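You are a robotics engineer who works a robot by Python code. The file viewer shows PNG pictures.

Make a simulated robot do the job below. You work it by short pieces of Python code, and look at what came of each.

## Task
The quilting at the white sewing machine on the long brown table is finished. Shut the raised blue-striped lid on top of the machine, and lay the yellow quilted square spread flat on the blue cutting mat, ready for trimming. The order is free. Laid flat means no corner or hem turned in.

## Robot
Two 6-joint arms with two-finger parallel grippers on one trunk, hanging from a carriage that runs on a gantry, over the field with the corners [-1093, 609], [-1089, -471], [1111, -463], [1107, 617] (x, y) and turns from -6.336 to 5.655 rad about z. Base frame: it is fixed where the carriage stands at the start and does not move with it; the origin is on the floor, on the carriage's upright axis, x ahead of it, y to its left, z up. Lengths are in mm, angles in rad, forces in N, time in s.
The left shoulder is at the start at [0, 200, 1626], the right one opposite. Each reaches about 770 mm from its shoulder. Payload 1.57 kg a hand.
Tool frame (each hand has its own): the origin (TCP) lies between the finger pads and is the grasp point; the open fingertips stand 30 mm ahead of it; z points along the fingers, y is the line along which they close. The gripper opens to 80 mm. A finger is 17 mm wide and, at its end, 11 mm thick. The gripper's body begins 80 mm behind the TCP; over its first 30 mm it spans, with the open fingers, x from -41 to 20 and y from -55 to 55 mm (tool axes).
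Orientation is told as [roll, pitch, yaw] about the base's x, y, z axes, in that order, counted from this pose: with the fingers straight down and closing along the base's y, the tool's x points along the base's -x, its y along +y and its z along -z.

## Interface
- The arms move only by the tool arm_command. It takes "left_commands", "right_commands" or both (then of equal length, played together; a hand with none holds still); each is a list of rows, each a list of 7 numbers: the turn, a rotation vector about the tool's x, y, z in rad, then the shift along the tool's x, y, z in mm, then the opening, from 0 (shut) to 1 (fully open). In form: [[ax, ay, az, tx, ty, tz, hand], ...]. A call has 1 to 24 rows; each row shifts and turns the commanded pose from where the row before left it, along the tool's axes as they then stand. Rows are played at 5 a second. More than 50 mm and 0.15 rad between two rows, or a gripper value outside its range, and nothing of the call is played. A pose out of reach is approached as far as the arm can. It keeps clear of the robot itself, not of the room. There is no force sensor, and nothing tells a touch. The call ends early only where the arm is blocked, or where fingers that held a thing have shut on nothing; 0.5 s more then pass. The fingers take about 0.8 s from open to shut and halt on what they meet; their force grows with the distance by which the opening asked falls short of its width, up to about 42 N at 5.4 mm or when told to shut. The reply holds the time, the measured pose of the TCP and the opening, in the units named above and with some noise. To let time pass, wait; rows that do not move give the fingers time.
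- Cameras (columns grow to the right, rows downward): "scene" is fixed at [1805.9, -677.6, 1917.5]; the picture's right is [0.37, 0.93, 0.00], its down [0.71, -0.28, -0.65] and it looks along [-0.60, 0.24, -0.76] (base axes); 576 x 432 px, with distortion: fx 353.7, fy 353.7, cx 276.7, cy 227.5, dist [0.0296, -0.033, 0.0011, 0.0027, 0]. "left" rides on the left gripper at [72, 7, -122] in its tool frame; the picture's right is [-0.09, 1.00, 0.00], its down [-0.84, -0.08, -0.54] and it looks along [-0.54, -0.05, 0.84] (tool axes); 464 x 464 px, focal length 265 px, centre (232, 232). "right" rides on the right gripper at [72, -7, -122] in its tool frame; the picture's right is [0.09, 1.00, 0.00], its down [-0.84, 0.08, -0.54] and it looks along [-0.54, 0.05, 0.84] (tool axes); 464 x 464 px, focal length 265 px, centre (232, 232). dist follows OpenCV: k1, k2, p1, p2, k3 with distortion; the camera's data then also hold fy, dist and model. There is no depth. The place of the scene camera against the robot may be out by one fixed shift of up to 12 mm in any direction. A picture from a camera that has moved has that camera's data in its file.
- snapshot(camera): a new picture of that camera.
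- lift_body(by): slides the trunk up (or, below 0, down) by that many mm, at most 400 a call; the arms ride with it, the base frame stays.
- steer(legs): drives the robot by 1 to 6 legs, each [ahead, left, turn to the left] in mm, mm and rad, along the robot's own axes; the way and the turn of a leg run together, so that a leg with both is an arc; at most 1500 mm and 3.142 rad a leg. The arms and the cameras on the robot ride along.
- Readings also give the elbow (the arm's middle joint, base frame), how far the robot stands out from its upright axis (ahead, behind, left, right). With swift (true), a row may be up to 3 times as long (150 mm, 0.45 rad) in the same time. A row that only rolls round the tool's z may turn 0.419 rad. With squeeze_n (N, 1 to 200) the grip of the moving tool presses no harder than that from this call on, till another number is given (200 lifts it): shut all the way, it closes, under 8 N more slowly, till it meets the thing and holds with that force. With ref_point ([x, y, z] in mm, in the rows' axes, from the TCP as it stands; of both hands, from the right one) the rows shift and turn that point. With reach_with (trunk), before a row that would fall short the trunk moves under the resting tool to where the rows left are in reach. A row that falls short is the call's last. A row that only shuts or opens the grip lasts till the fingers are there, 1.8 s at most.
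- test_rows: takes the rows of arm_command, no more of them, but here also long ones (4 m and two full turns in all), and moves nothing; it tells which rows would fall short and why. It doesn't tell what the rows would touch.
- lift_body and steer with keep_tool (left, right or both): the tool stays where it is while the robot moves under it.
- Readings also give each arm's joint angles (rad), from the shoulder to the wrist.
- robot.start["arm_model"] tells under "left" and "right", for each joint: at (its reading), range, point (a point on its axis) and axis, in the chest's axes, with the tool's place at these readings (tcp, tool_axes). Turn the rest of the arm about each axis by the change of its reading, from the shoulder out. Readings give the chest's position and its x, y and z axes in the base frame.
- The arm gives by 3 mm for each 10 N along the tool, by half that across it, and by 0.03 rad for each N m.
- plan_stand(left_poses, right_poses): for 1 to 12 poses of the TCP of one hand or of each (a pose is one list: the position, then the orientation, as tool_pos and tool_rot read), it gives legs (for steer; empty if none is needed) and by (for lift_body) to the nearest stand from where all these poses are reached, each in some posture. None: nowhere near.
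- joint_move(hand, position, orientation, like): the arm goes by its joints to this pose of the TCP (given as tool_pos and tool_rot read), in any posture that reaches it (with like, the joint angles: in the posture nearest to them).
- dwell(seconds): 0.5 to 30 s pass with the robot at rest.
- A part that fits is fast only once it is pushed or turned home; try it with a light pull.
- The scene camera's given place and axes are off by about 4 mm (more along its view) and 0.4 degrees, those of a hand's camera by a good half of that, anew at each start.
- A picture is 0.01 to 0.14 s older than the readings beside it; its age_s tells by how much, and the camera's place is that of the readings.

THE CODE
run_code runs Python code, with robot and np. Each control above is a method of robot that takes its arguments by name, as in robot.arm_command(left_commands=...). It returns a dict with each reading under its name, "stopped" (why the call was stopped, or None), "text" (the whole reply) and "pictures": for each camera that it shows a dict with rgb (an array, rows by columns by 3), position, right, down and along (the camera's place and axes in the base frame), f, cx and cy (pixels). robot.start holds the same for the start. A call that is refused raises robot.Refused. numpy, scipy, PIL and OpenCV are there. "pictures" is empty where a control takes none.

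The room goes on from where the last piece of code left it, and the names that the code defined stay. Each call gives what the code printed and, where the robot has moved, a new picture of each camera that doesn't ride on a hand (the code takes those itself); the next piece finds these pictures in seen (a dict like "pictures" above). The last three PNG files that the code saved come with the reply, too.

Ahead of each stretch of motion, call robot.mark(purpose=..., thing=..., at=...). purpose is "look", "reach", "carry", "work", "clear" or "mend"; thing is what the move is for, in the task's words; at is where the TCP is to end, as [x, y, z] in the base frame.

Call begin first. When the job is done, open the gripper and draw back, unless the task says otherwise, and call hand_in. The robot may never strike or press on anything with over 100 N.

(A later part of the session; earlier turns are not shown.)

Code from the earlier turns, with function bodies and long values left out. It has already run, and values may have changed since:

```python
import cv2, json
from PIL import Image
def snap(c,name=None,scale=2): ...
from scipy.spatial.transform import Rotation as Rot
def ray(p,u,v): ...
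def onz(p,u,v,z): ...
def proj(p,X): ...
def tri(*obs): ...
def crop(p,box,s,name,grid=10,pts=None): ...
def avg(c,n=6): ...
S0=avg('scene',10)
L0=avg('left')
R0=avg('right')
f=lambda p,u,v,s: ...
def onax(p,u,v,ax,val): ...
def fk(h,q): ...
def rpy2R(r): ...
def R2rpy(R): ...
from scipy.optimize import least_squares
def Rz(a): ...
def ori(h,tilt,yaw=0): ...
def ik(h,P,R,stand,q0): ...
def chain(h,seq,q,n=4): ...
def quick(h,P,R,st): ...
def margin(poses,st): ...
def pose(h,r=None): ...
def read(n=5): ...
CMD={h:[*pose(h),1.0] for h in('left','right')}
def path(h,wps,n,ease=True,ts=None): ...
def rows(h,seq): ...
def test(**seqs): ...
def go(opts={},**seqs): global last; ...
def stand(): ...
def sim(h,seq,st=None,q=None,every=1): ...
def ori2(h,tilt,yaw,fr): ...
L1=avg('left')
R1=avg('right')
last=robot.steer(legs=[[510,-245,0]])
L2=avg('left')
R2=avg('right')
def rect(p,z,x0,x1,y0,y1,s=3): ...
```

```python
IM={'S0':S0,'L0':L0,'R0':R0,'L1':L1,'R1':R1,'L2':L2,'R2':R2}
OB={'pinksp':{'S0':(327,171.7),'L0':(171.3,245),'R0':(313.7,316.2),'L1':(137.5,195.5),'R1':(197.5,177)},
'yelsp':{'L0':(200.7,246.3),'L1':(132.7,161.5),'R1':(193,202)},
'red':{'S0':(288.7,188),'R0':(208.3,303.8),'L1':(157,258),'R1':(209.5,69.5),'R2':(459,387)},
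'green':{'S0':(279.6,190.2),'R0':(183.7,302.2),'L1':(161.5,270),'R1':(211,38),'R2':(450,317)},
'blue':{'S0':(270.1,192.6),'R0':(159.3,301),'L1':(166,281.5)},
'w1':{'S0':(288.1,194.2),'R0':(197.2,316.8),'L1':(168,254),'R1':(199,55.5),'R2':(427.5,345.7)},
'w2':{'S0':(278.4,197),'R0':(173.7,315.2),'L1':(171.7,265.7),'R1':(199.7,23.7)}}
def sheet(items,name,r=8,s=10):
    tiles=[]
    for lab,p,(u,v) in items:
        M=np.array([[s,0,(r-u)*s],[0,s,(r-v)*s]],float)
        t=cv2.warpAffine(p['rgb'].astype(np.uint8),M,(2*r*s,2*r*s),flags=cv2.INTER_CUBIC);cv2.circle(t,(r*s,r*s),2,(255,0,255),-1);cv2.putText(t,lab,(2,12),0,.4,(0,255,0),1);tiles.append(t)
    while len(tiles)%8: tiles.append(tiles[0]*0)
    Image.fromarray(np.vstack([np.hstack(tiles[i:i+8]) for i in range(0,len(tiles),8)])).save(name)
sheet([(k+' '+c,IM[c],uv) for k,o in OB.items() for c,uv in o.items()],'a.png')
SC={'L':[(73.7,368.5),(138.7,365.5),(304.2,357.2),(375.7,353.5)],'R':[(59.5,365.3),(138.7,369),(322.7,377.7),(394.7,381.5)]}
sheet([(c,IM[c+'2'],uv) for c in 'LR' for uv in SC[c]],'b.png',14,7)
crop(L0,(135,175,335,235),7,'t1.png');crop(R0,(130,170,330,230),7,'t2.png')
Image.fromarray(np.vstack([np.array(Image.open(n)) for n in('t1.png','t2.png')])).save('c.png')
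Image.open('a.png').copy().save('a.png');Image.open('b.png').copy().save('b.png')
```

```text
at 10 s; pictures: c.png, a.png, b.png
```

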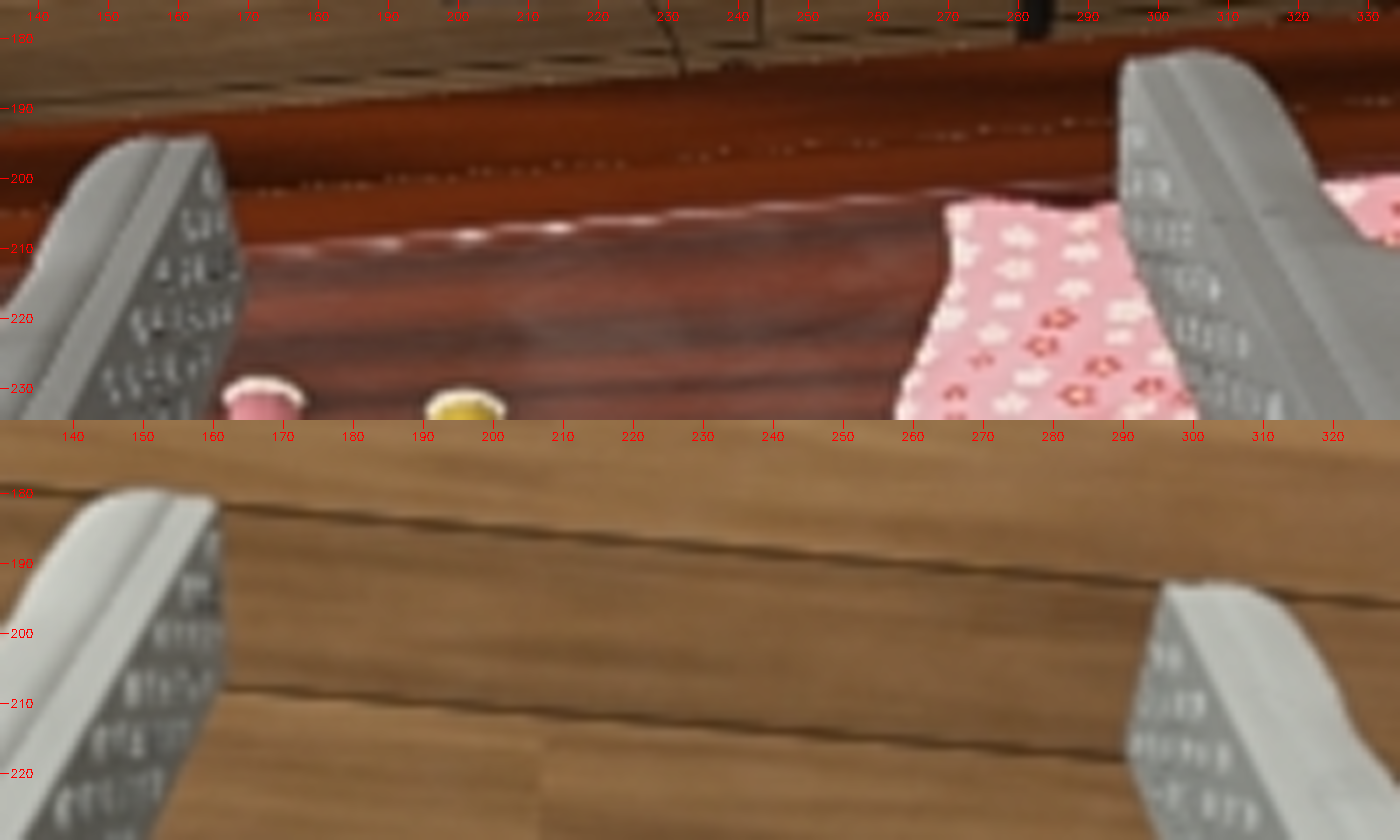

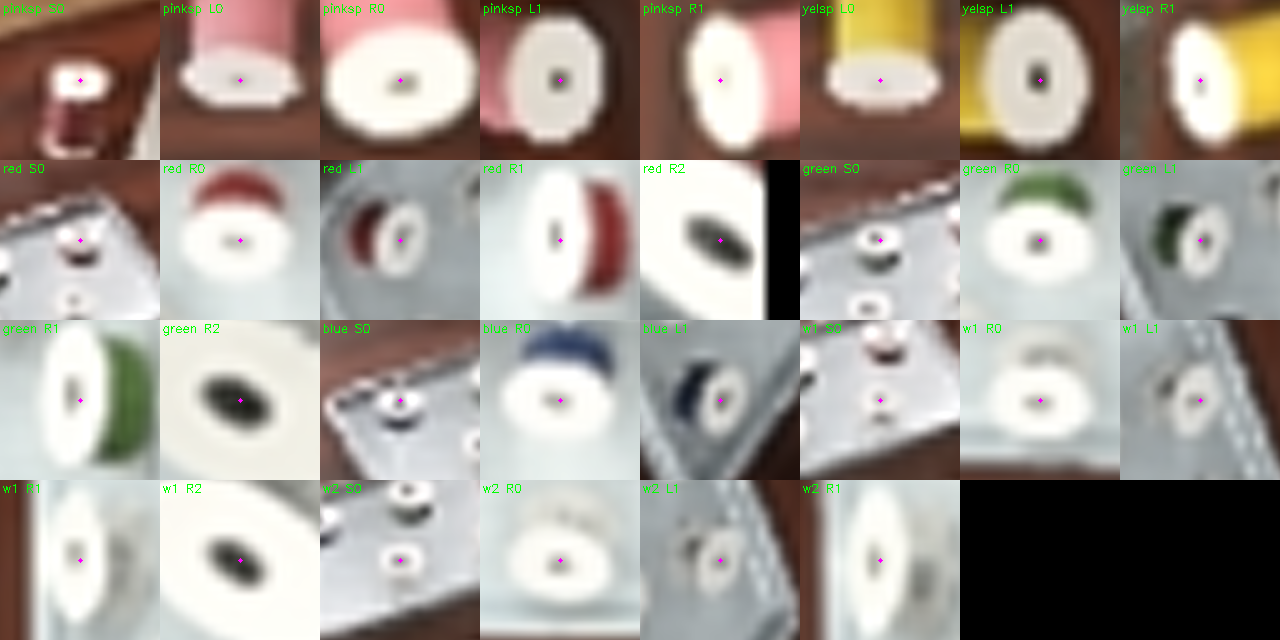

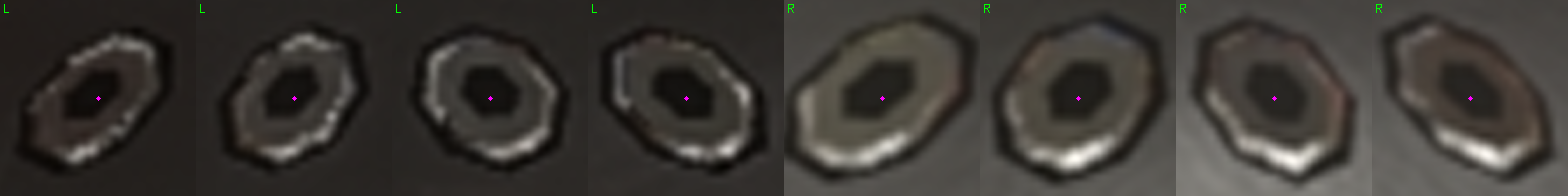

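```python
# nominal mounts
MT={}
for h,p in (('L',L2),('R',R2)):
    P,R=pose('left' if h=='L' else 'right');print(R.T@(p['position']-P),(R.T@np.stack([p['right'],p['down'],p['along']],1)).T.round(4))
for h,p in (('L',L0),('R',R0)):
    P,R=pose('left' if h=='L' else 'right',robot.start);print(R.T@(p['position']-P),(R.T@np.stack([p['right'],p['down'],p['along']],1)).T.round(4))
def match(pa,pb,z,pts,r=14,sr=14,s=2):
    out=[]
    for x,y in pts:
        a=rect(pa,z,x-r,x+r,y-r,y+r,s).astype(np.float32).mean(2);b=rect(pb,z,x-r-sr,x+r+sr,y-r-sr,y+r+sr,s).astype(np.float32).mean(2)
        if a.min()<90: out.append(None);continue
        a=cv2.GaussianBlur(a,(0,0),1.5);b=cv2.GaussianBlur(b,(0,0),1.5)
        m=cv2.matchTemplate(b,a,cv2.TM_CCOEFF_NORMED);i,j=np.unravel_index(m.argmax(),m.shape)
        if m.max()<.8 or min(i,j)==0 or i==m.shape[0]-1 or j==m.shape[1]-1: out.append(None);continue
        di=.5*(m[i-1,j]-m[i+1,j])/(m[i-1,j]-2*m[i,j]+m[i+1,j]);dj=.5*(m[i,j-1]-m[i,j+1])/(m[i,j-1]-2*m[i,j]+m[i,j+1])
        out.append(tuple(proj(pb,(x+sr-(i+di)/s,y+sr-(j+dj)/s,z))[0]))
    return out
G=[(x,y) for x in (920,960,1000,1040) for y in (-225,-265,-305,-345)]
mr=match(L2,R2,841,G);ms=match(L2,S0,841,G,r=18,sr=18)
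for g,a,b in zip(G,mr,ms):
    if a:
        OB['f%d%d'%g]={'L2':tuple(proj(L2,(*g,841))[0]),'R2':a}
        if b: OB['f%d%d'%g]['S0']=b
OB['slot']={'L1':(309.3,142),'L2':(190.3,46.2),'R1':(18,147)}
OB['striper']={'L1':(336.5,17.5),'R1':(31,238.5)}
OB['cutout']={'L2':(65.5,245),'R2':(232,248),'S0':(316,222)}
OB['pinkc']={'L0':(270,203.5),'L1':(24,78),'R1':(227,280),'R0':(447,275),'S0':(360,154.5)}
SC={'L':[(73,367.7),(138.4,364.7),(303.9,356.3),(375.3,352.6)],'R':[(59,364),(139,367.7),(323.1,376.7),(395,380.3)]}
TIP={'L':[(164.7,194),(169.7,217),(295,183),(295,206.5)],'R':[(160.5,180.7),(162,205),(296,193),(290.5,217)]}
def nominal(h):
    s=1 if h=='L' else -1
    al=np.array([-.541,-.0485*s,.8397]);ri=np.array([-.0915*s,.9958,0]);al/=np.linalg.norm(al);ri-=al*(ri@al);ri/=np.linalg.norm(ri)
    return dict(position=np.array([72.3,6.6*s,-121.8]),right=ri,down=np.cross(al,ri),along=al,f=264.7,cx=232.,cy=232.)
def corr(p,c):
    q=dict(p);M=np.stack([p['right'],p['down'],p['along']],1);q['position']=p['position']+M@c[:3]
    M=M@Rot.from_rotvec(c[3:]/1000).as_matrix();q['right'],q['down'],q['along']=M.T;return q
def BA():
    keys=list(OB);ims=[k for k in IM if k[0]!='S']
    X0=np.array([tri(*[(IM[c],*uv) for c,uv in OB[k].items()])[0] for k in keys])
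    def unpack(x): return dict(zip('SLR',x[:18].reshape(3,6))),x[18:24],dict(zip(ims,x[24:24+6*len(ims)].reshape(-1,6))),x[24+6*len(ims):].reshape(-1,3)
    def res(x):
        C,g,D,X=unpack(x);r=[C['S']/[8,8,8,6,6,6],C['L']/[2,2,3,4,4,4],C['R']/[2,2,3,4,4,4]]+[d/[.4,.4,.4,.8,.8,.8] for d in D.values()]
        for c in IM:
            p=corr(IM[c],C[c[0]]+D.get(c,0));ii=[i for i,k in enumerate(keys) if c in OB[k]]
            r.append(((proj(p,X[ii])-np.array([OB[keys[i]][c] for i in ii]))/.45).ravel())
        sx,sz,y1,y2,w,tz=g
        for h in 'LR':
            p=corr(nominal(h),C[h])
            r.append(((proj(p,[(sx,y,sz) for y in(-y2,-y1,y1,y2)])-SC[h])/.6).ravel())
            r.append(((proj(p,[(w,-40,tz),(-w,-40,tz),(w,40,tz),(-w,40,tz)])-TIP[h])/.8).ravel())
        r.append([(tz-30)/.7,(w-8.5)/.7,(sx-20)/4])
        return np.concatenate(r)
    s=least_squares(res,np.r_[np.zeros(18),20,-87,20,36,8.5,30,np.zeros(6*len(ims)),X0.ravel()],loss='soft_l1',f_scale=2)
    C,g,D,X=unpack(s.x);print('rms',np.sqrt(np.mean(s.fun**2)),{k:v.round(1) for k,v in C.items()},g.round(1));print({k:v.round(1) for k,v in D.items()})
    return C,dict(zip(keys,X))
C,XP=BA()
for k,v in XP.items(): print(k,list(OB[k]),v.round(1))
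```

```text
[  71.48837139    5.75577172 -120.03401121] [[-9.140e-02  9.959e-01  5.000e-04]
 [-8.366e-01 -7.650e-02 -5.424e-01]
 [-5.402e-01 -4.990e-02  8.401e-01]]
[  73.40431198   -5.42986135 -121.88270422] [[ 0.0919  0.9958  0.002 ]
 [-0.8359  0.0782 -0.5433]
 [-0.5412  0.0483  0.8395]]
[  72.10692892    7.62169623 -121.68833366] [[-0.0933  0.9956  0.0017]
 [-0.8377 -0.0776 -0.5406]
 [-0.5381 -0.0519  0.8413]]
[  73.01582708   -5.49402168 -121.12161129] [[ 0.0917  0.9957  0.0015]
 [-0.8358  0.0778 -0.5435]
 [-0.5414  0.0486  0.8394]]
rms 2.0897484293430604 {'S': array([ 0.2,  0.7,  8. , -3.3, -1.3, -2.1]), 'L': array([ 0.7, -0.7, -1.7, -2.3,  1.4, -3.8]), 'R': array([ 1. , -0. ,  4. ,  1.7, 10.2, -0.1])} [ 18.6 -89.3  18.4  33.5   8.1  27.7]
{'L0': array([ 0.2,  0.1,  0. , -0.3,  0.5,  0. ]), 'R0': array([-0. ,  0.3,  0. , -0.6, -0. ,  0.4]), 'L1': array([-0.1,  0.1, -0.1,  0.1, -0. , -0.3]), 'R1': array([ 0.1, -0.1,  0.1,  0.4,  0.6,  0.1]), 'L2': array([-0.1, -0. , -0.1,  0.1, -0.3,  0.1]), 'R2': array([ 0. , -0.1, -0.1,  0.2,  0.1,  0. ])}
pinksp ['S0', 'L0', 'R0', 'L1', 'R1'] [679.5  25.3 783.4]
yelsp ['L0', 'L1', 'R1'] [699.8  94.5 782.7]
red ['S0', 'R0', 'L1', 'R1', 'R2'] [ 689.  -175.6  759. ]
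green ['S0', 'R0', 'L1', 'R1', 'R2'] [ 729.1 -226.2  732.8]
blue ['S0', 'R0', 'L1'] [ 690.7 -269.8  758.5]
w1 ['S0', 'R0', 'L1', 'R1', 'R2'] [ 729.1 -195.9  759.2]
w2 ['S0', 'R0', 'L1', 'R1'] [ 731.  -243.7  757.7]
f920-225 ['L2', 'R2'] [ 919.1 -226.2  841.2]
f960-225 ['L2', 'R2', 'S0'] [ 959.4 -226.2  841.2]
f960-265 ['L2', 'R2', 'S0'] [ 959.3 -266.1  841.6]
f960-305 ['L2', 'R2', 'S0'] [ 959.6 -307.2  840.9]
f1000-225 ['L2', 'R2', 'S0'] [ 999.7 -226.2  841.1]
f1000-265 ['L2', 'R2', 'S0'] [ 999.6 -266.5  841.1]
f1000-305 ['L2', 'R2', 'S0'] [ 999.8 -307.3  840.7]
f1000-345 ['L2', 'R2', 'S0'] [1000.  -347.7  841.2]
f1040-225 ['L2', 'R2', 'S0'] [1040.  -226.4  840.8]
f1040-265 ['L2', 'R2', 'S0'] [1040.  -266.7  840.9]
f1040-305 ['L2', 'R2', 'S0'] [1040.1 -307.4  840.8]
f1040-345 ['L2', 'R2', 'S0'] [1040.3 -347.8  841. ]
slot ['L1', 'L2', 'R1'] [1025.6   30.5 1086.5]
striper ['L1', 'R1'] [1023.2  285.8 1126.7]
cutout ['L2', 'R2', 'S0'] [ 992.8 -185.3  835.4]
pinkc ['L0', 'L1', 'R1', 'R0', 'S0'] [587.4 266.5 746.8]
at 10 s; pictures: none, as the robot has not moved
```

```python
OB['w2']['R2']=OB['green'].pop('R2');OB['pinkc'].pop('R0')
C,XP=BA()
for k,v in XP.items(): print(k,list(OB[k]),v.round(1))
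K={k:corr(p,C[k[0]]) for k,p in IM.items()}
T=lambda **o:tri(*[(K[c],*uv) for c,uv in o.items()])
print('top right',T(S0=(452.3,137),L1=(352,14.3)))
print('stripe end rim',T(S0=(350,164),L1=(331,189),L2=(288,213)))
print('stripe end back',T(L1=(321,195.5),L2=(261,233.5),R2=(24,345)))
print('body rear-left top',T(S0=(331.5,200),R1=(18,43),R2=(92,262)))
print('lid hinge left',T(S0=(332,198.7),R1=(16,44),R2=(88.5,262.5)))
print('body front-left top',T(S0=(346.7,223.3),R2=(79.5,225)))
print('hinge right',T(S0=(443,166.5),L1=(292,21),R1=(68,223)))
print('cloth',[onz(K['R2'],u,v,841).round(1) for u,v in [(326,152),(270,287.5),(199.5,207.5),(213.5,88.5)]])
crop(R2,(260,40,380,240),6,'r.png')
```

```text
rms 0.4619922148650506 {'S': array([ 2.6,  2.1,  6.6, -2. , -3.3, -0.2]), 'L': array([ 0.7, -1.2, -1. , -3.8,  1.3, -3.5]), 'R': array([ 1. , -0.5,  4.7,  1.4,  9.6, -0.6])} [ 18.9 -88.7  18.3  33.4   8.1  28.2]
{'L0': array([ 0.1,  0.1,  0. , -0.3,  0.3,  0.1]), 'R0': array([ 0. ,  0.2, -0. , -0.4,  0.1,  0.1]), 'L1': array([-0.1,  0.1, -0.2,  0. , -0.1, -0.1]), 'R1': array([ 0.1, -0.2,  0.1,  0.4,  0.5,  0.2]), 'L2': array([-0.1,  0. , -0.1, -0.1, -0.1, -0.1]), 'R2': array([ 0. , -0.1, -0. ,  0.1, -0. , -0. ])}
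pinksp ['S0', 'L0', 'R0', 'L1', 'R1'] [679.2  25.  783.6]
yelsp ['L0', 'L1', 'R1'] [699.5  94.2 783.2]
red ['S0', 'R0', 'L1', 'R1', 'R2'] [ 689.7 -175.6  758.5]
green ['S0', 'R0', 'L1', 'R1'] [ 690.  -222.8  758. ]
blue ['S0', 'R0', 'L1'] [ 689.8 -269.6  758.8]
w1 ['S0', 'R0', 'L1', 'R1', 'R2'] [ 729.7 -195.9  758.8]
w2 ['S0', 'R0', 'L1', 'R1', 'R2'] [ 729.9 -243.1  758.7]
f920-225 ['L2', 'R2'] [ 919.4 -226.5  841.3]
f960-225 ['L2', 'R2', 'S0'] [ 959.6 -226.5  841.4]
f960-265 ['L2', 'R2', 'S0'] [ 959.4 -266.4  841.8]
f960-305 ['L2', 'R2', 'S0'] [ 959.7 -307.4  841.2]
f1000-225 ['L2', 'R2', 'S0'] [ 999.8 -226.5  841.3]
f1000-265 ['L2', 'R2', 'S0'] [ 999.7 -266.7  841.4]
f1000-305 ['L2', 'R2', 'S0'] [ 999.8 -307.4  841.1]
f1000-345 ['L2', 'R2', 'S0'] [ 999.9 -347.8  841.6]
f1040-225 ['L2', 'R2', 'S0'] [1040.  -226.7  841.1]
f1040-265 ['L2', 'R2', 'S0'] [1039.9 -266.9  841.2]
f1040-305 ['L2', 'R2', 'S0'] [1040.  -307.5  841.2]
f1040-345 ['L2', 'R2', 'S0'] [1040.2 -347.8  841.4]
slot ['L1', 'L2', 'R1'] [1025.4   30.  1086.6]
striper ['L1', 'R1'] [1021.1  284.6 1126.7]
cutout ['L2', 'R2', 'S0'] [ 993.  -185.6  835.6]
pinkc ['L0', 'L1', 'R1', 'S0'] [588.1 266.1 747.3]
top right (array([1048.5,  287. , 1153.9]), [1.1, 1.1])
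stripe end rim (array([1043.5, -113.7, 1153.1]), [2.3, 1.3, 1.1])
stripe end back (array([1018.8, -122.7, 1129.6]), [0.2, 3.8, 3.9])
body rear-left top (array([1065. , -180.8, 1028.6]), [1.9, 1.8, 0.3])
lid hinge left (array([1065.4, -179.5, 1033.2]), [2.7, 1.7, 1.7])
body front-left top (array([1176.6, -180.5, 1025.3]), [0.6, 0.6])
hinge right (array([1064.6,  288.3, 1028.5]), [3.5, 3.5, 4.2])
cloth [array([ 866.4, -376.8,  841. ]), array([ 894.1, -184.1,  841. ]), array([1089.9, -214.5,  841. ]), array([1061.9, -406.4,  841. ])]
at 10 s; pictures: r.png
```

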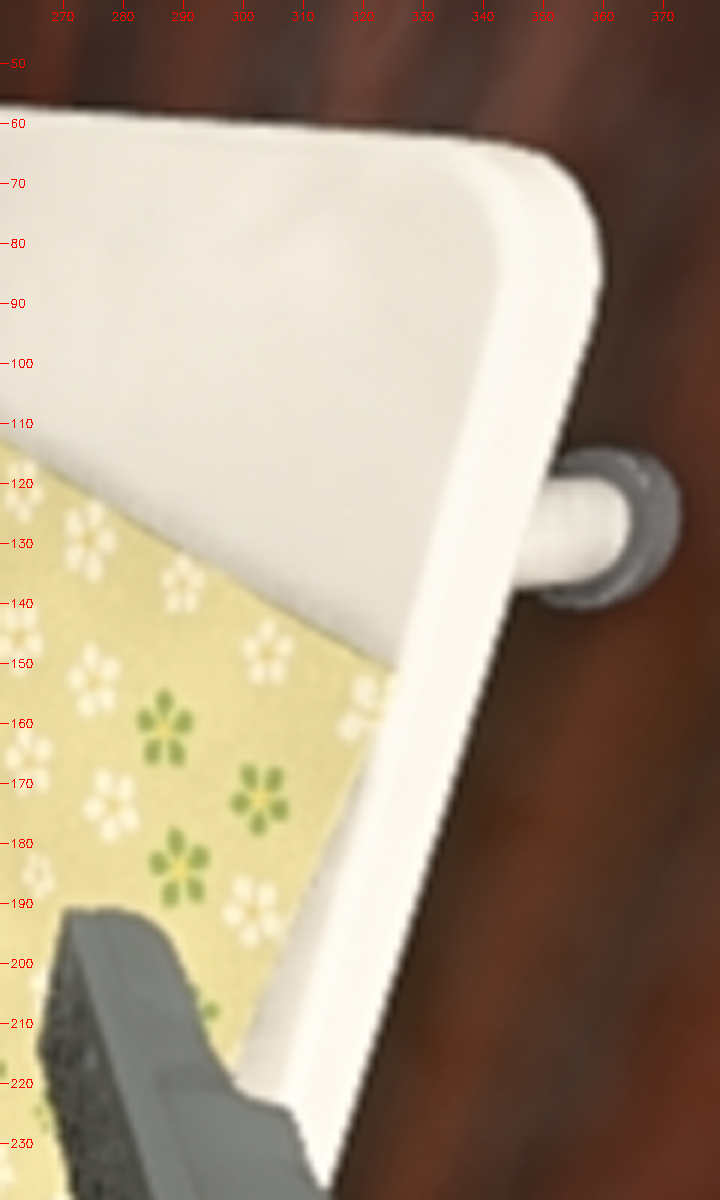

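```python
def sync():
    for h in('left','right'): CMD[h][:2]=pose(h)
sync()
def lidpose(th,rad=85,gap=0):
    t=np.radians(th);e=np.array([np.cos(t),0,np.sin(t)]);n=np.array([-np.sin(t),0,np.cos(t)])
    R=ori('left',np.interp(th,[0,70,99],[38,26,24]),-4)
    c=np.array([1065,-47,1030])+rad*e+(30+gap)*n
    k=np.clip(-4*(R[:,1]@n),-1,1)
    return (c+5*n-R@np.array([0,5.5*k,23.5]),R,0.)
seq=path('left',[lidpose(99,gap=3)],4,ease=False)+[lidpose(a) for a in (96,91,85,79,73,67,61,55)]
sim('left',seq+[lidpose(a) for a in (40,25,10,0)])
test(left=seq)
robot.mark(purpose='reach',thing='blue-striped lid',at=seq[3][0].tolist())
go(left=seq[:4])
robot.mark(purpose='work',thing='blue-striped lid',at=seq[-1][0].tolist())
go(left=seq[4:])
L3=avg('left',3);R3=avg('right',3);S3=avg('scene',4)
crop(L3,(0,0,464,464),2,'l.png',50);crop(R3,(0,0,464,464),2,'r.png',50);crop(S3,(300,90,490,280),5,'s.png',20)
```

```text
left 0 [ 945.  -46. 1142.] [ 0.07 -0.15  2.1   0.18 -0.81 -1.75] 0.0
left 1 [ 960.  -46. 1132.] [ 0.07 -0.11  2.01  0.18 -0.77 -1.76] 0.0
left 2 [ 975.  -46. 1122.] [ 0.06 -0.06  1.93  0.18 -0.72 -1.76] 0.0
left 3 [ 991.  -45. 1113.] [ 0.06 -0.02  1.84  0.19 -0.68 -1.77] 0.0
left 4 [ 998.  -45. 1115.] [ 0.06  0.01  1.82  0.18 -0.69 -1.76] 0.0
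left 5 [1005.  -45. 1119.] [ 0.06  0.04  1.81  0.17 -0.71 -1.75] 0.0
left 6 [1014.  -45. 1123.] [ 0.05  0.07  1.79  0.17 -0.74 -1.75] 0.0
left 7 [1023.  -45. 1125.] [ 0.05  0.1   1.77  0.16 -0.75 -1.74] 0.0
left 8 [1034.  -45. 1129.] [ 0.05  0.14  1.74  0.15 -0.77 -1.73] 0.0
left 9 [1044.  -45. 1131.] [ 0.05  0.18  1.7   0.15 -0.79 -1.73] 0.0
left 10 [1055.  -46. 1133.] [ 0.04  0.23  1.66  0.14 -0.81 -1.72] 0.0
left 11 [1066.  -46. 1133.] [ 0.04  0.27  1.62  0.13 -0.82 -1.72] 0.0
left 12 [1090.  -46. 1128.] [ 0.04  0.37  1.48  0.12 -0.83 -1.71] 0.0
left 13 [1111.  -46. 1115.] [ 0.03  0.46  1.31  0.12 -0.79 -1.71] 0.0
left 14 [1127.  -46. 1098.] [ 0.03  0.55  1.11  0.12 -0.73 -1.72] 0.0
left 15 [1135.  -46. 1084.] [ 0.03  0.61  0.97  0.12 -0.68 -1.73] 0.0
left_commands 12 max 0.018 18.1
every row is in reach
t: 10.9
left_tool_pos: [993.0, -46.3, 1112.5]
left_tool_rot: [1.153, -0.001, -1.644]
left_finger_gap: 0.4
left_joint angles: [0.065, -0.014, 0.0, 1.836, 0.199, -0.682, -1.778]
left_elbow: [551.6, -47.2, 1175.5]
right_tool_pos: [816.7, -366.0, 984.6]
right_tool_rot: [-0.959, -0.002, 1.562]
right_finger_gap: 47.8
right_joint angles: [-0.627, -0.403, 0.0, 1.791, -0.827, -0.712, -0.485]
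right_elbow: [449.3, -497.2, 1187.8]
left joints allow a turn about the tool's z of: [1.222, -4.712]
trunk travel left (down, up): [-480.0, 156.0]
robot x, y, heading: [519.3, -247.6, -0.001]
stands out: [502.0, 138.0, 308.0, 316.0]
chest position: [521.8, -246.1, 1482.3]
chest axes: [[1.0, -0.003, -0.0002], [0.003, 1.0, 0.0], [0.0002, 0.0, 1.0]]
left dev [ 2.5 -1.  -0. ] [-0.001 -0.001 -0.003]
t: 13.1
left_tool_pos: [1068.1, -45.8, 1132.7]
left_tool_rot: [1.071, -0.001, -1.642]
left_finger_gap: 0.4
left_joint angles: [0.047, 0.274, 0.0, 1.618, 0.138, -0.827, -1.719]
left_elbow: [637.5, -41.8, 1199.2]
right_tool_pos: [816.7, -365.9, 984.6]
right_tool_rot: [-0.959, -0.002, 1.562]
right_finger_gap: 47.8
right_joint angles: [-0.627, -0.403, 0.0, 1.791, -0.827, -0.712, -0.485]
right_elbow: [449.3, -497.2, 1187.8]
left joints allow a turn about the tool's z of: [1.222, -4.712]
trunk travel left (down, up): [-480.0, 156.0]
robot x, y, heading: [519.3, -247.6, -0.001]
stands out: [576.0, 138.0, 308.0, 315.0]
chest position: [521.9, -246.1, 1482.2]
chest axes: [[1.0, -0.003, -0.0002], [0.003, 1.0, 0.0001], [0.0002, -0.0001, 1.0]]
left dev [ 2.4 -0.2 -0.4] [-0.001  0.001 -0.001]
at 13 s; pictures: scene, l.png, r.png, s.png
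```

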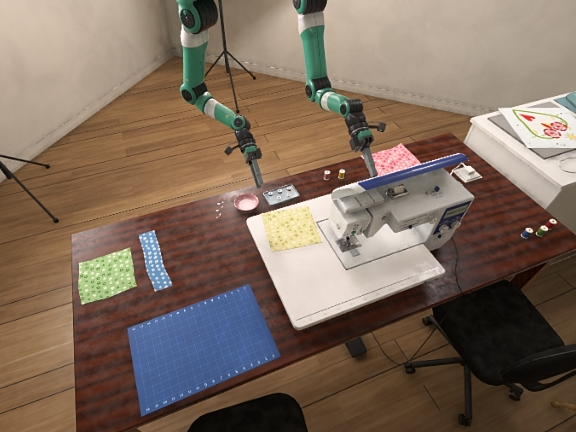

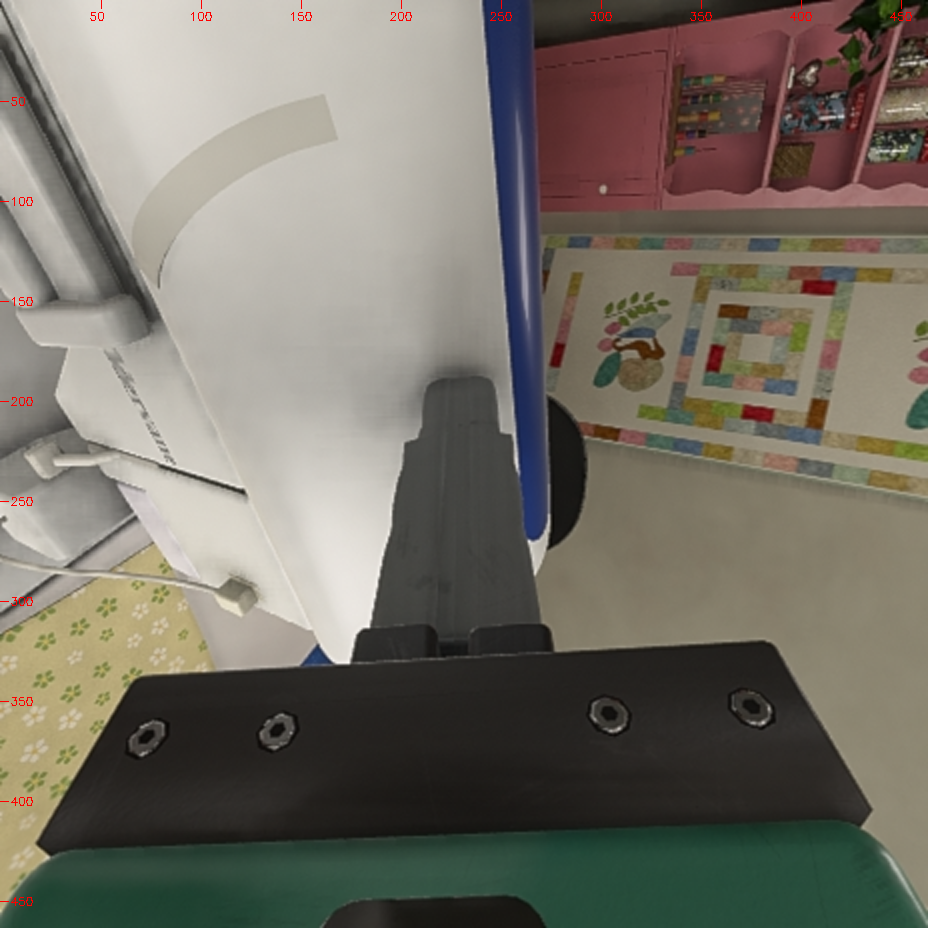

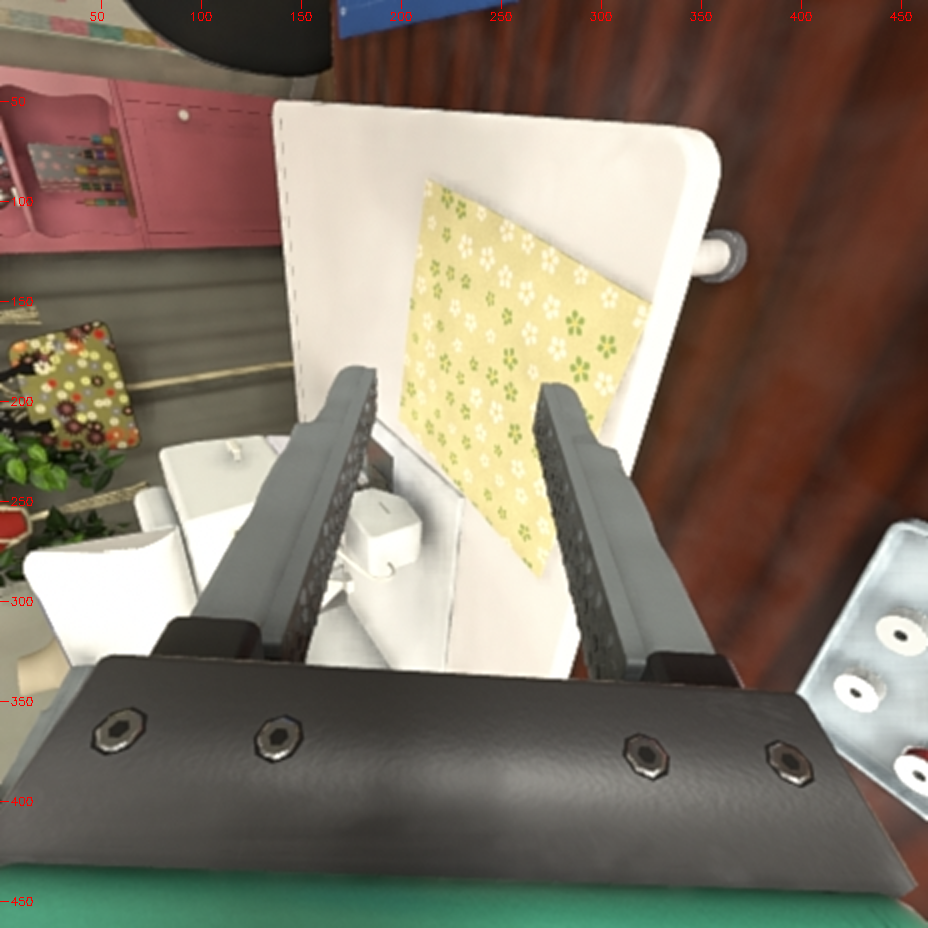

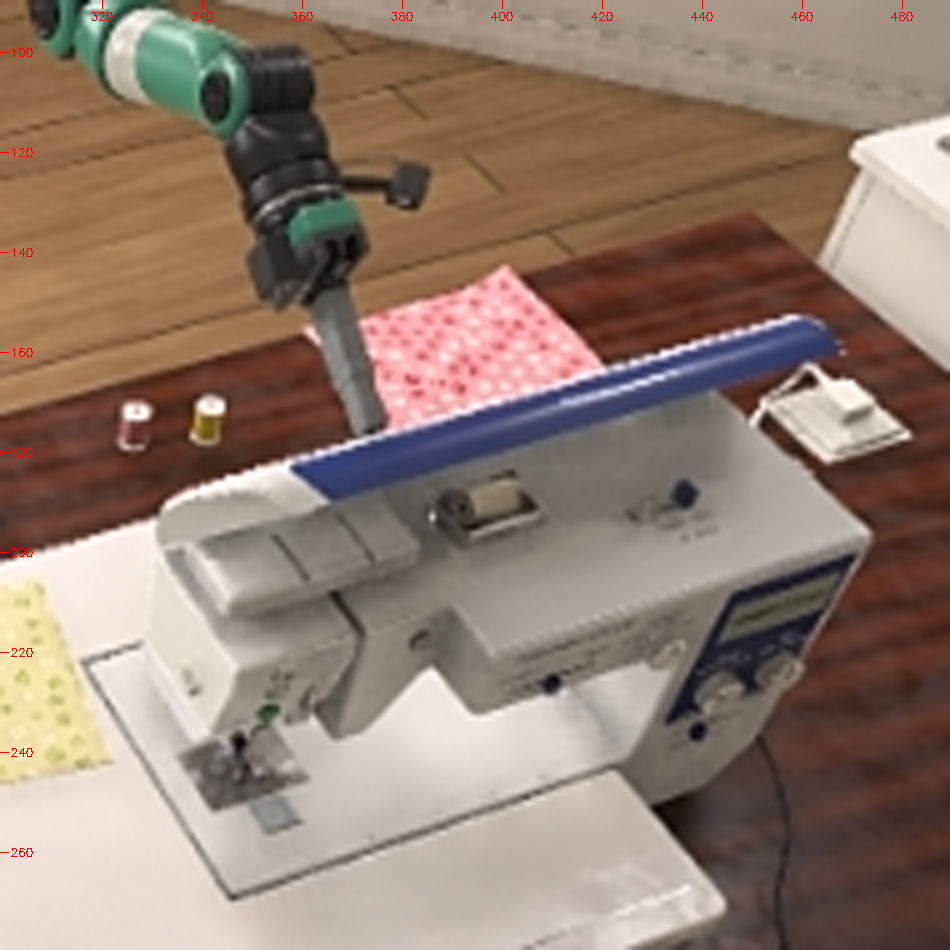

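```python
p=onax(corr(S3,C['S']),468.5,160.3,1,287);print(p,np.degrees(np.arctan2(p[2]-1030,p[0]-1065)))
CMD['left'][0]=CMD['left'][0]+[2.3,-.4,-.2]
seq=[lidpose(a) for a in (51,44,37,30,23,17,11,6,3,1.5)]
robot.mark(purpose='work',thing='blue-striped lid',at=seq[-1][0].tolist())
go(left=seq)
L4=avg('left',3);R4=avg('right',3);S4=avg('scene',6)
crop(L4,(0,0,464,464),2,'l.png',50);crop(R4,(0,190,200,390),5,'r.png',20);crop(S4,(315,130,490,280),7,'s.png',10)
```

```text
[1148.50660739  287.         1126.0715315 ] 49.00241219477126
t: 15.7
left_tool_pos: [1130.6, -47.8, 1092.8]
left_tool_rot: [0.918, 0.0, -1.638]
left_finger_gap: 0.4
left_joint angles: [0.03, 0.581, 0.0, 1.061, 0.112, -0.731, -1.712]
left_elbow: [715.6, -41.9, 1244.1]
right_tool_pos: [816.3, -365.7, 984.3]
right_tool_rot: [-0.959, -0.004, 1.562]
right_finger_gap: 47.8
right_joint angles: [-0.627, -0.403, 0.0, 1.789, -0.829, -0.71, -0.483]
right_elbow: [449.1, -495.8, 1189.2]
left joints allow a turn about the tool's z of: [1.222, -4.712]
trunk travel left (down, up): [-480.0, 156.0]
robot x, y, heading: [519.2, -247.6, -0.001]
stands out: [639.0, 139.0, 305.0, 315.0]
chest position: [521.5, -245.9, 1482.4]
chest axes: [[1.0, -0.0029, -0.0006], [0.0029, 1.0, 0.0003], [0.0006, -0.0003, 1.0]]
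left dev [-3.3 -1.9  6.9] [-0.    -0.006  0.003]
at 16 s; pictures: scene, l.png, r.png, s.png
```

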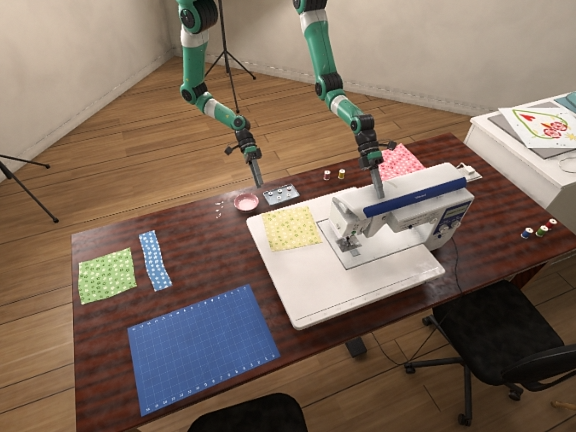

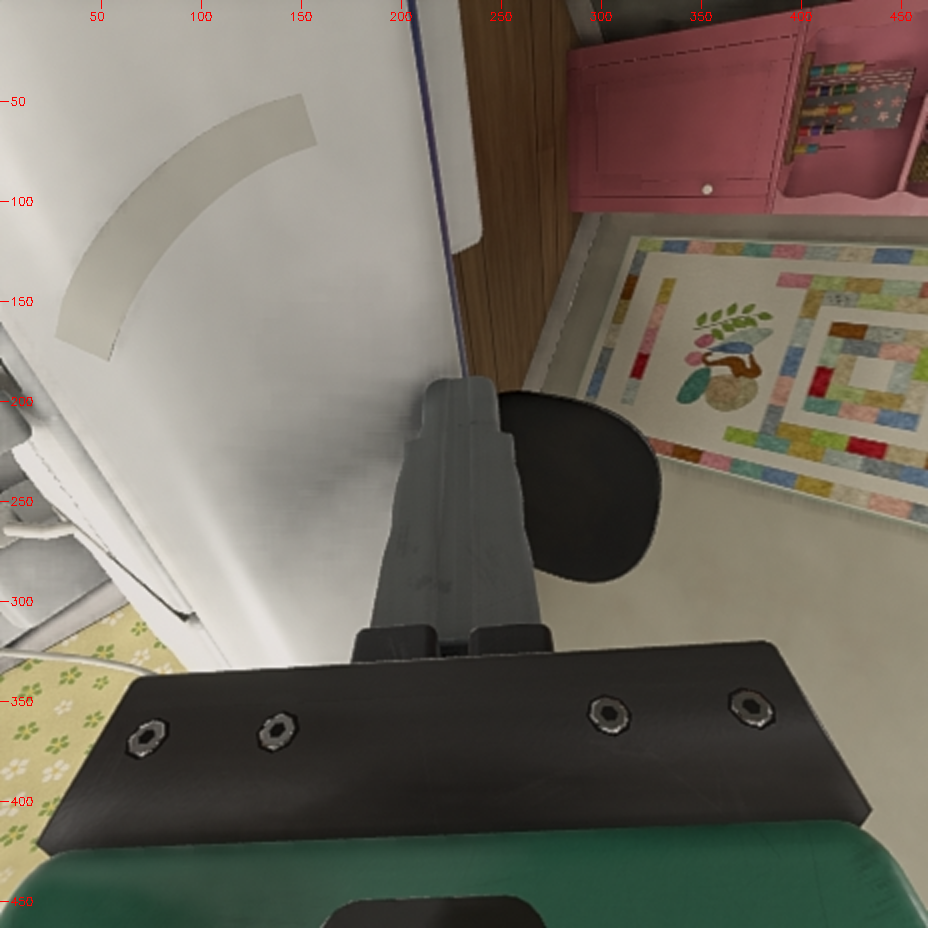

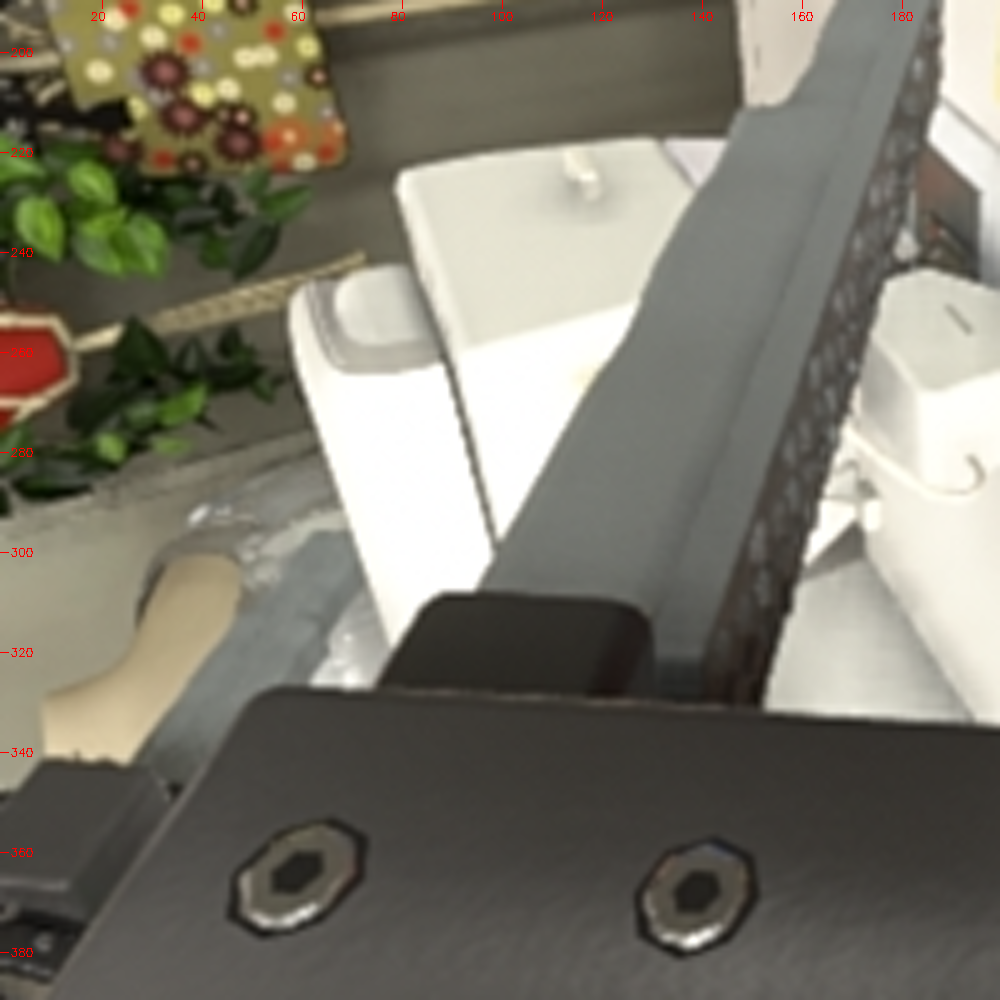

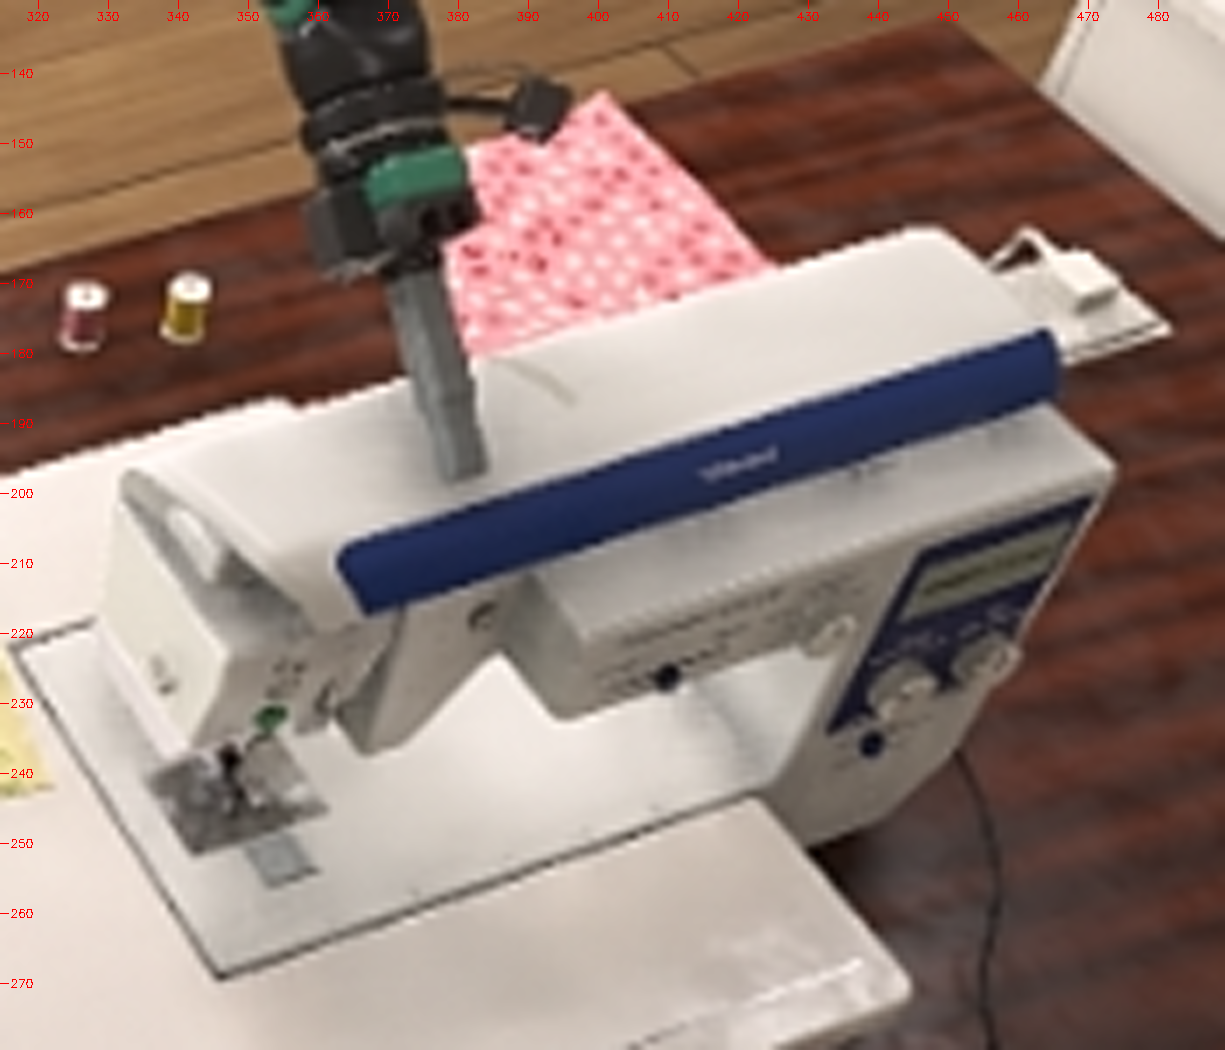

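```python
IM.update(L4=L4,R4=R4,S4=S4);K={k:corr(p,C[k[0]]) for k,p in IM.items()}
for k in('L4','R4','S4'): IM.pop(k)
p=onax(K['S4'],465.3,186.3,1,287);print(p,np.degrees(np.arctan2(p[2]-1030,p[0]-1065)))
print('slot',T(L4=(154,59),S4=(396.3,187)))
for z in (837,835): print(z,'bevel start',onz(K['R2'],335,115,z).round(1),onz(K['R2'],308,215,z).round(1))
print('bottom edge',[onax(K['R2'],345,140,0,x).round(1) for x in(858,861,864)])
print('edge from L2',[onz(K['L2'],22,361,z).round(1) for z in(835,825)])
print('leg',onz(K['R2'],360,127.5,750).round(1),'bowl',onz(K['S0'],246,201.5,778).round(),onz(K['S0'],246,210.5,778).round())
print('mat',[onz(K['S0'],(u+.5)/3-.5,(v+.5)/3-.5,748).round() for u,v in [(382,986),(748,852),(841,1070),(424,1249)]])
print('ext',[onz(K['S0'],(u+.5)/3-.5,(v+.5)/3-.5,837).round() for u,v in [(740,670),(878,970)]])
TZ=29.
def tippose(h,tip,tilt,yaw,g):
    # pose that puts the upper finger's inner tip edge at 'tip'
    R=ori(h,tilt,yaw);up=R[:,1]*np.sign(R[2,1])
    return (np.array(tip,float)-TZ*R[:,2]-40*g*up,R,g)
YL=-18
wl=[((1112,-52,1122),ori('left',36,-5),0.),((1000,-95,1112),ori('left',32,-10),.25),((875,-170,985),ori('left',33,-16),.7),tippose('left',(880,-194,882),33,YL,.8)]
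sl=path('left',wl,14)
sr=path('right',[tippose('right',(868,-361,878),33,0,.8)],14)
sim('left',sl);sim('right',sr,every=4);test(left=sl,right=sr)
```

```text
[1185.11221071  287.         1036.81045747] 3.245241257625985
slot (array([1125. ,   31.6, 1070.1]), [0.2, 0.2])
837 bevel start [ 870.4 -407.3  837. ] [ 869.5 -308.8  837. ]
835 bevel start [ 871.8 -407.   835. ] [ 870.9 -307.6  835. ]
bottom edge [array([ 858. , -388.8,  830.4]), array([ 861. , -387.8,  825.4]), array([ 864. , -386.7,  820.5])]
edge from L2 [array([ 864.5, -287.2,  835. ]), array([ 865.5, -295.8,  825. ])]
leg [ 893.1 -388.9  750. ] bowl [ 721. -397.  778.] [ 773. -414.  778.]
mat [array([1123., -966.,  748.]), array([1110., -516.,  748.]), array([1408., -509.,  748.]), array([1420., -958.,  748.])]
ext [array([ 893., -448.,  837.]), array([1354., -445.,  837.])]
left 0 [1126.  -48. 1105.] [ 0.03  0.56  1.15  0.12 -0.79 -1.72] 0.0
left 1 [1108.  -53. 1122.] [ 0.03  0.47  1.34  0.12 -0.88 -1.72] 0.0
left 2 [1074.  -65. 1120.] [ 0.01  0.35  1.53  0.13 -0.92 -1.73] 0.0
left 3 [1035.  -80. 1117.] [-0.02  0.21  1.71  0.13 -0.93 -1.72] 0.0
left 4 [1000.  -95. 1112.] [-0.05  0.08  1.83  0.13 -0.91 -1.71] 0.0
left 5 [ 971. -110. 1101.] [-0.1  -0.01  1.9   0.1  -0.88 -1.68] 0.0
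left 6 [ 943. -128. 1080.] [-0.17 -0.1   1.91  0.05 -0.8  -1.63] 0.0
left 7 [ 918. -145. 1052.] [-0.25 -0.17  1.86 -0.02 -0.69 -1.54] 0.0
left 8 [ 895. -160. 1020.] [-0.33 -0.22  1.77 -0.12 -0.56 -1.43] 0.0
left 9 [ 877. -169.  989.] [-0.39 -0.24  1.66 -0.23 -0.44 -1.3 ] 0.0
left 10 [ 863. -175.  957.] [-0.43 -0.24  1.51 -0.41 -0.31 -1.1 ] 0.0
left 11 [ 851. -179.  922.] [-0.47 -0.2   1.31 -0.89 -0.19 -0.6 ] 0.0
left 12 [ 843. -181.  889.] [-0.5  -0.14  1.07 -1.88 -0.17  0.42] 0.0
left 13 [ 840. -181.  871.] [-0.5  -0.08  0.9  -2.37 -0.23  0.91] 0.0
right 0 [ 817. -366.  980.] [-0.63 -0.39  1.76 -0.85 -0.71 -0.45] 0.0
right 4 [ 820. -364.  945.] [-0.63 -0.34  1.55 -1.03 -0.61 -0.24] 0.0
right 8 [ 823. -363.  907.] [-0.63 -0.25  1.29 -1.3  -0.53  0.08] 0.0
right 12 [ 826. -361.  871.] [-0.63 -0.13  0.96 -1.69 -0.52  0.51] 0.0
right 13 [ 826. -361.  867.] [-0.63 -0.11  0.91 -1.74 -0.52  0.57] 0.0
left_commands 14 max 0.035 42.0
right_commands 14 max 0.003 9.4
every row is in reach
at 16 s; pictures: scene
```

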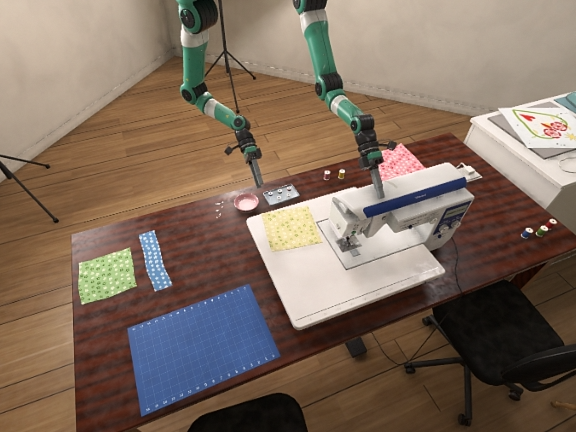

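```python
DZ=90
wl=[((1112,-52,1122),ori('left',36,-5),0.),((1000,-95,1108),ori('left',31,-10),.25),((895,-155,1040),ori('left',32,-15),.6),tippose('left',(880,-194,880+DZ),33,YL,.8)]
sl=path('left',wl,11)
sr=path('right',[tippose('right',(868,-361,874+DZ),33,0,.8)],11)
test(left=sl,right=sr)
robot.mark(purpose='clear',thing='blue-striped lid',at=sl[-1][0].tolist())
go(left=sl,right=sr)
if not last['stopped']:
    robot.mark(purpose='reach',thing='yellow quilted square',at=(sl[-1][0]-[0,0,DZ]).tolist())
    last=robot.lift_body(by=-DZ);print(last['text'])
    for h in CMD: CMD[h][0]=CMD[h][0]-[0,0,DZ];print(h,pose(h)[0]-CMD[h][0])
L5=avg('left',4);R5=avg('right',4);S5=avg('scene',6)
crop(L5,(0,0,464,464),2,'l.png',50);crop(R5,(0,0,464,464),2,'r.png',50);crop(S5,(220,100,490,280),5,'s.png',20)
```

```text
left_commands 11 max 0.043 46.5
right_commands 11 max 0.004 3.5
every row is in reach
t: 18.6
left_tool_pos: [839.6, -180.4, 957.7]
left_tool_rot: [0.992, -0.005, -1.888]
left_finger_gap: 64.0
left_joint angles: [-0.494, -0.304, 0.0, 1.58, -0.478, -0.325, -1.011]
left_elbow: [471.0, -22.5, 1182.2]
right_tool_pos: [827.2, -362.8, 953.2]
right_tool_rot: [-0.991, 0.0, 1.575]
right_finger_gap: 64.7
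right_joint angles: [-0.621, -0.335, 0.0, 1.576, -1.021, -0.602, -0.271]
right_elbow: [466.3, -486.3, 1185.8]
left joints allow a turn about the tool's z of: [2.094, -4.014]
right joints allow a turn about the tool's z of: [3.142, -2.793]
trunk travel left (down, up): [-480.0, 156.0]
robot x, y, heading: [519.3, -247.6, -0.001]
stands out: [366.0, 126.0, 290.0, 306.0]
chest position: [522.0, -246.1, 1482.2]
chest axes: [[1.0, -0.003, 0.0], [0.003, 1.0, 0.0], [0.0, 0.0, 1.0]]
left dev [-0.7  0.7 -1.3] [-0.004  0.004 -0.003]
right dev [ 0.9 -1.8  0.2] [-0.     0.004  0.004]
t: 20.3
left_tool_pos: [839.7, -181.7, 869.7]
left_tool_rot: [0.992, -0.005, -1.888]
left_finger_gap: 64.0
left_joint angles: [-0.497, -0.304, 0.0, 1.583, -0.48, -0.33, -1.009]
left_elbow: [469.8, -18.2, 1093.1]
right_tool_pos: [825.4, -362.5, 861.9]
right_tool_rot: [-0.991, 0.0, 1.575]
right_finger_gap: 64.7
right_joint angles: [-0.627, -0.337, 0.0, 1.576, -1.023, -0.606, -0.265]
right_elbow: [462.2, -484.6, 1091.8]
trunk travel left (down, up): [-390.0, 246.0]
robot x, y, heading: [519.3, -247.6, -0.001]
stands out: [366.0, 126.0, 291.0, 307.0]
chest position: [522.1, -246.3, 1391.9]
chest axes: [[1.0, -0.003, 0.0], [0.003, 1.0, 0.0], [0.0, 0.0, 1.0]]
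left [-0.59348974 -0.60142725  0.74292616]
right [-0.85010441 -1.5        -1.05707384]
at 20 s; pictures: scene, l.png, r.png, s.png
```

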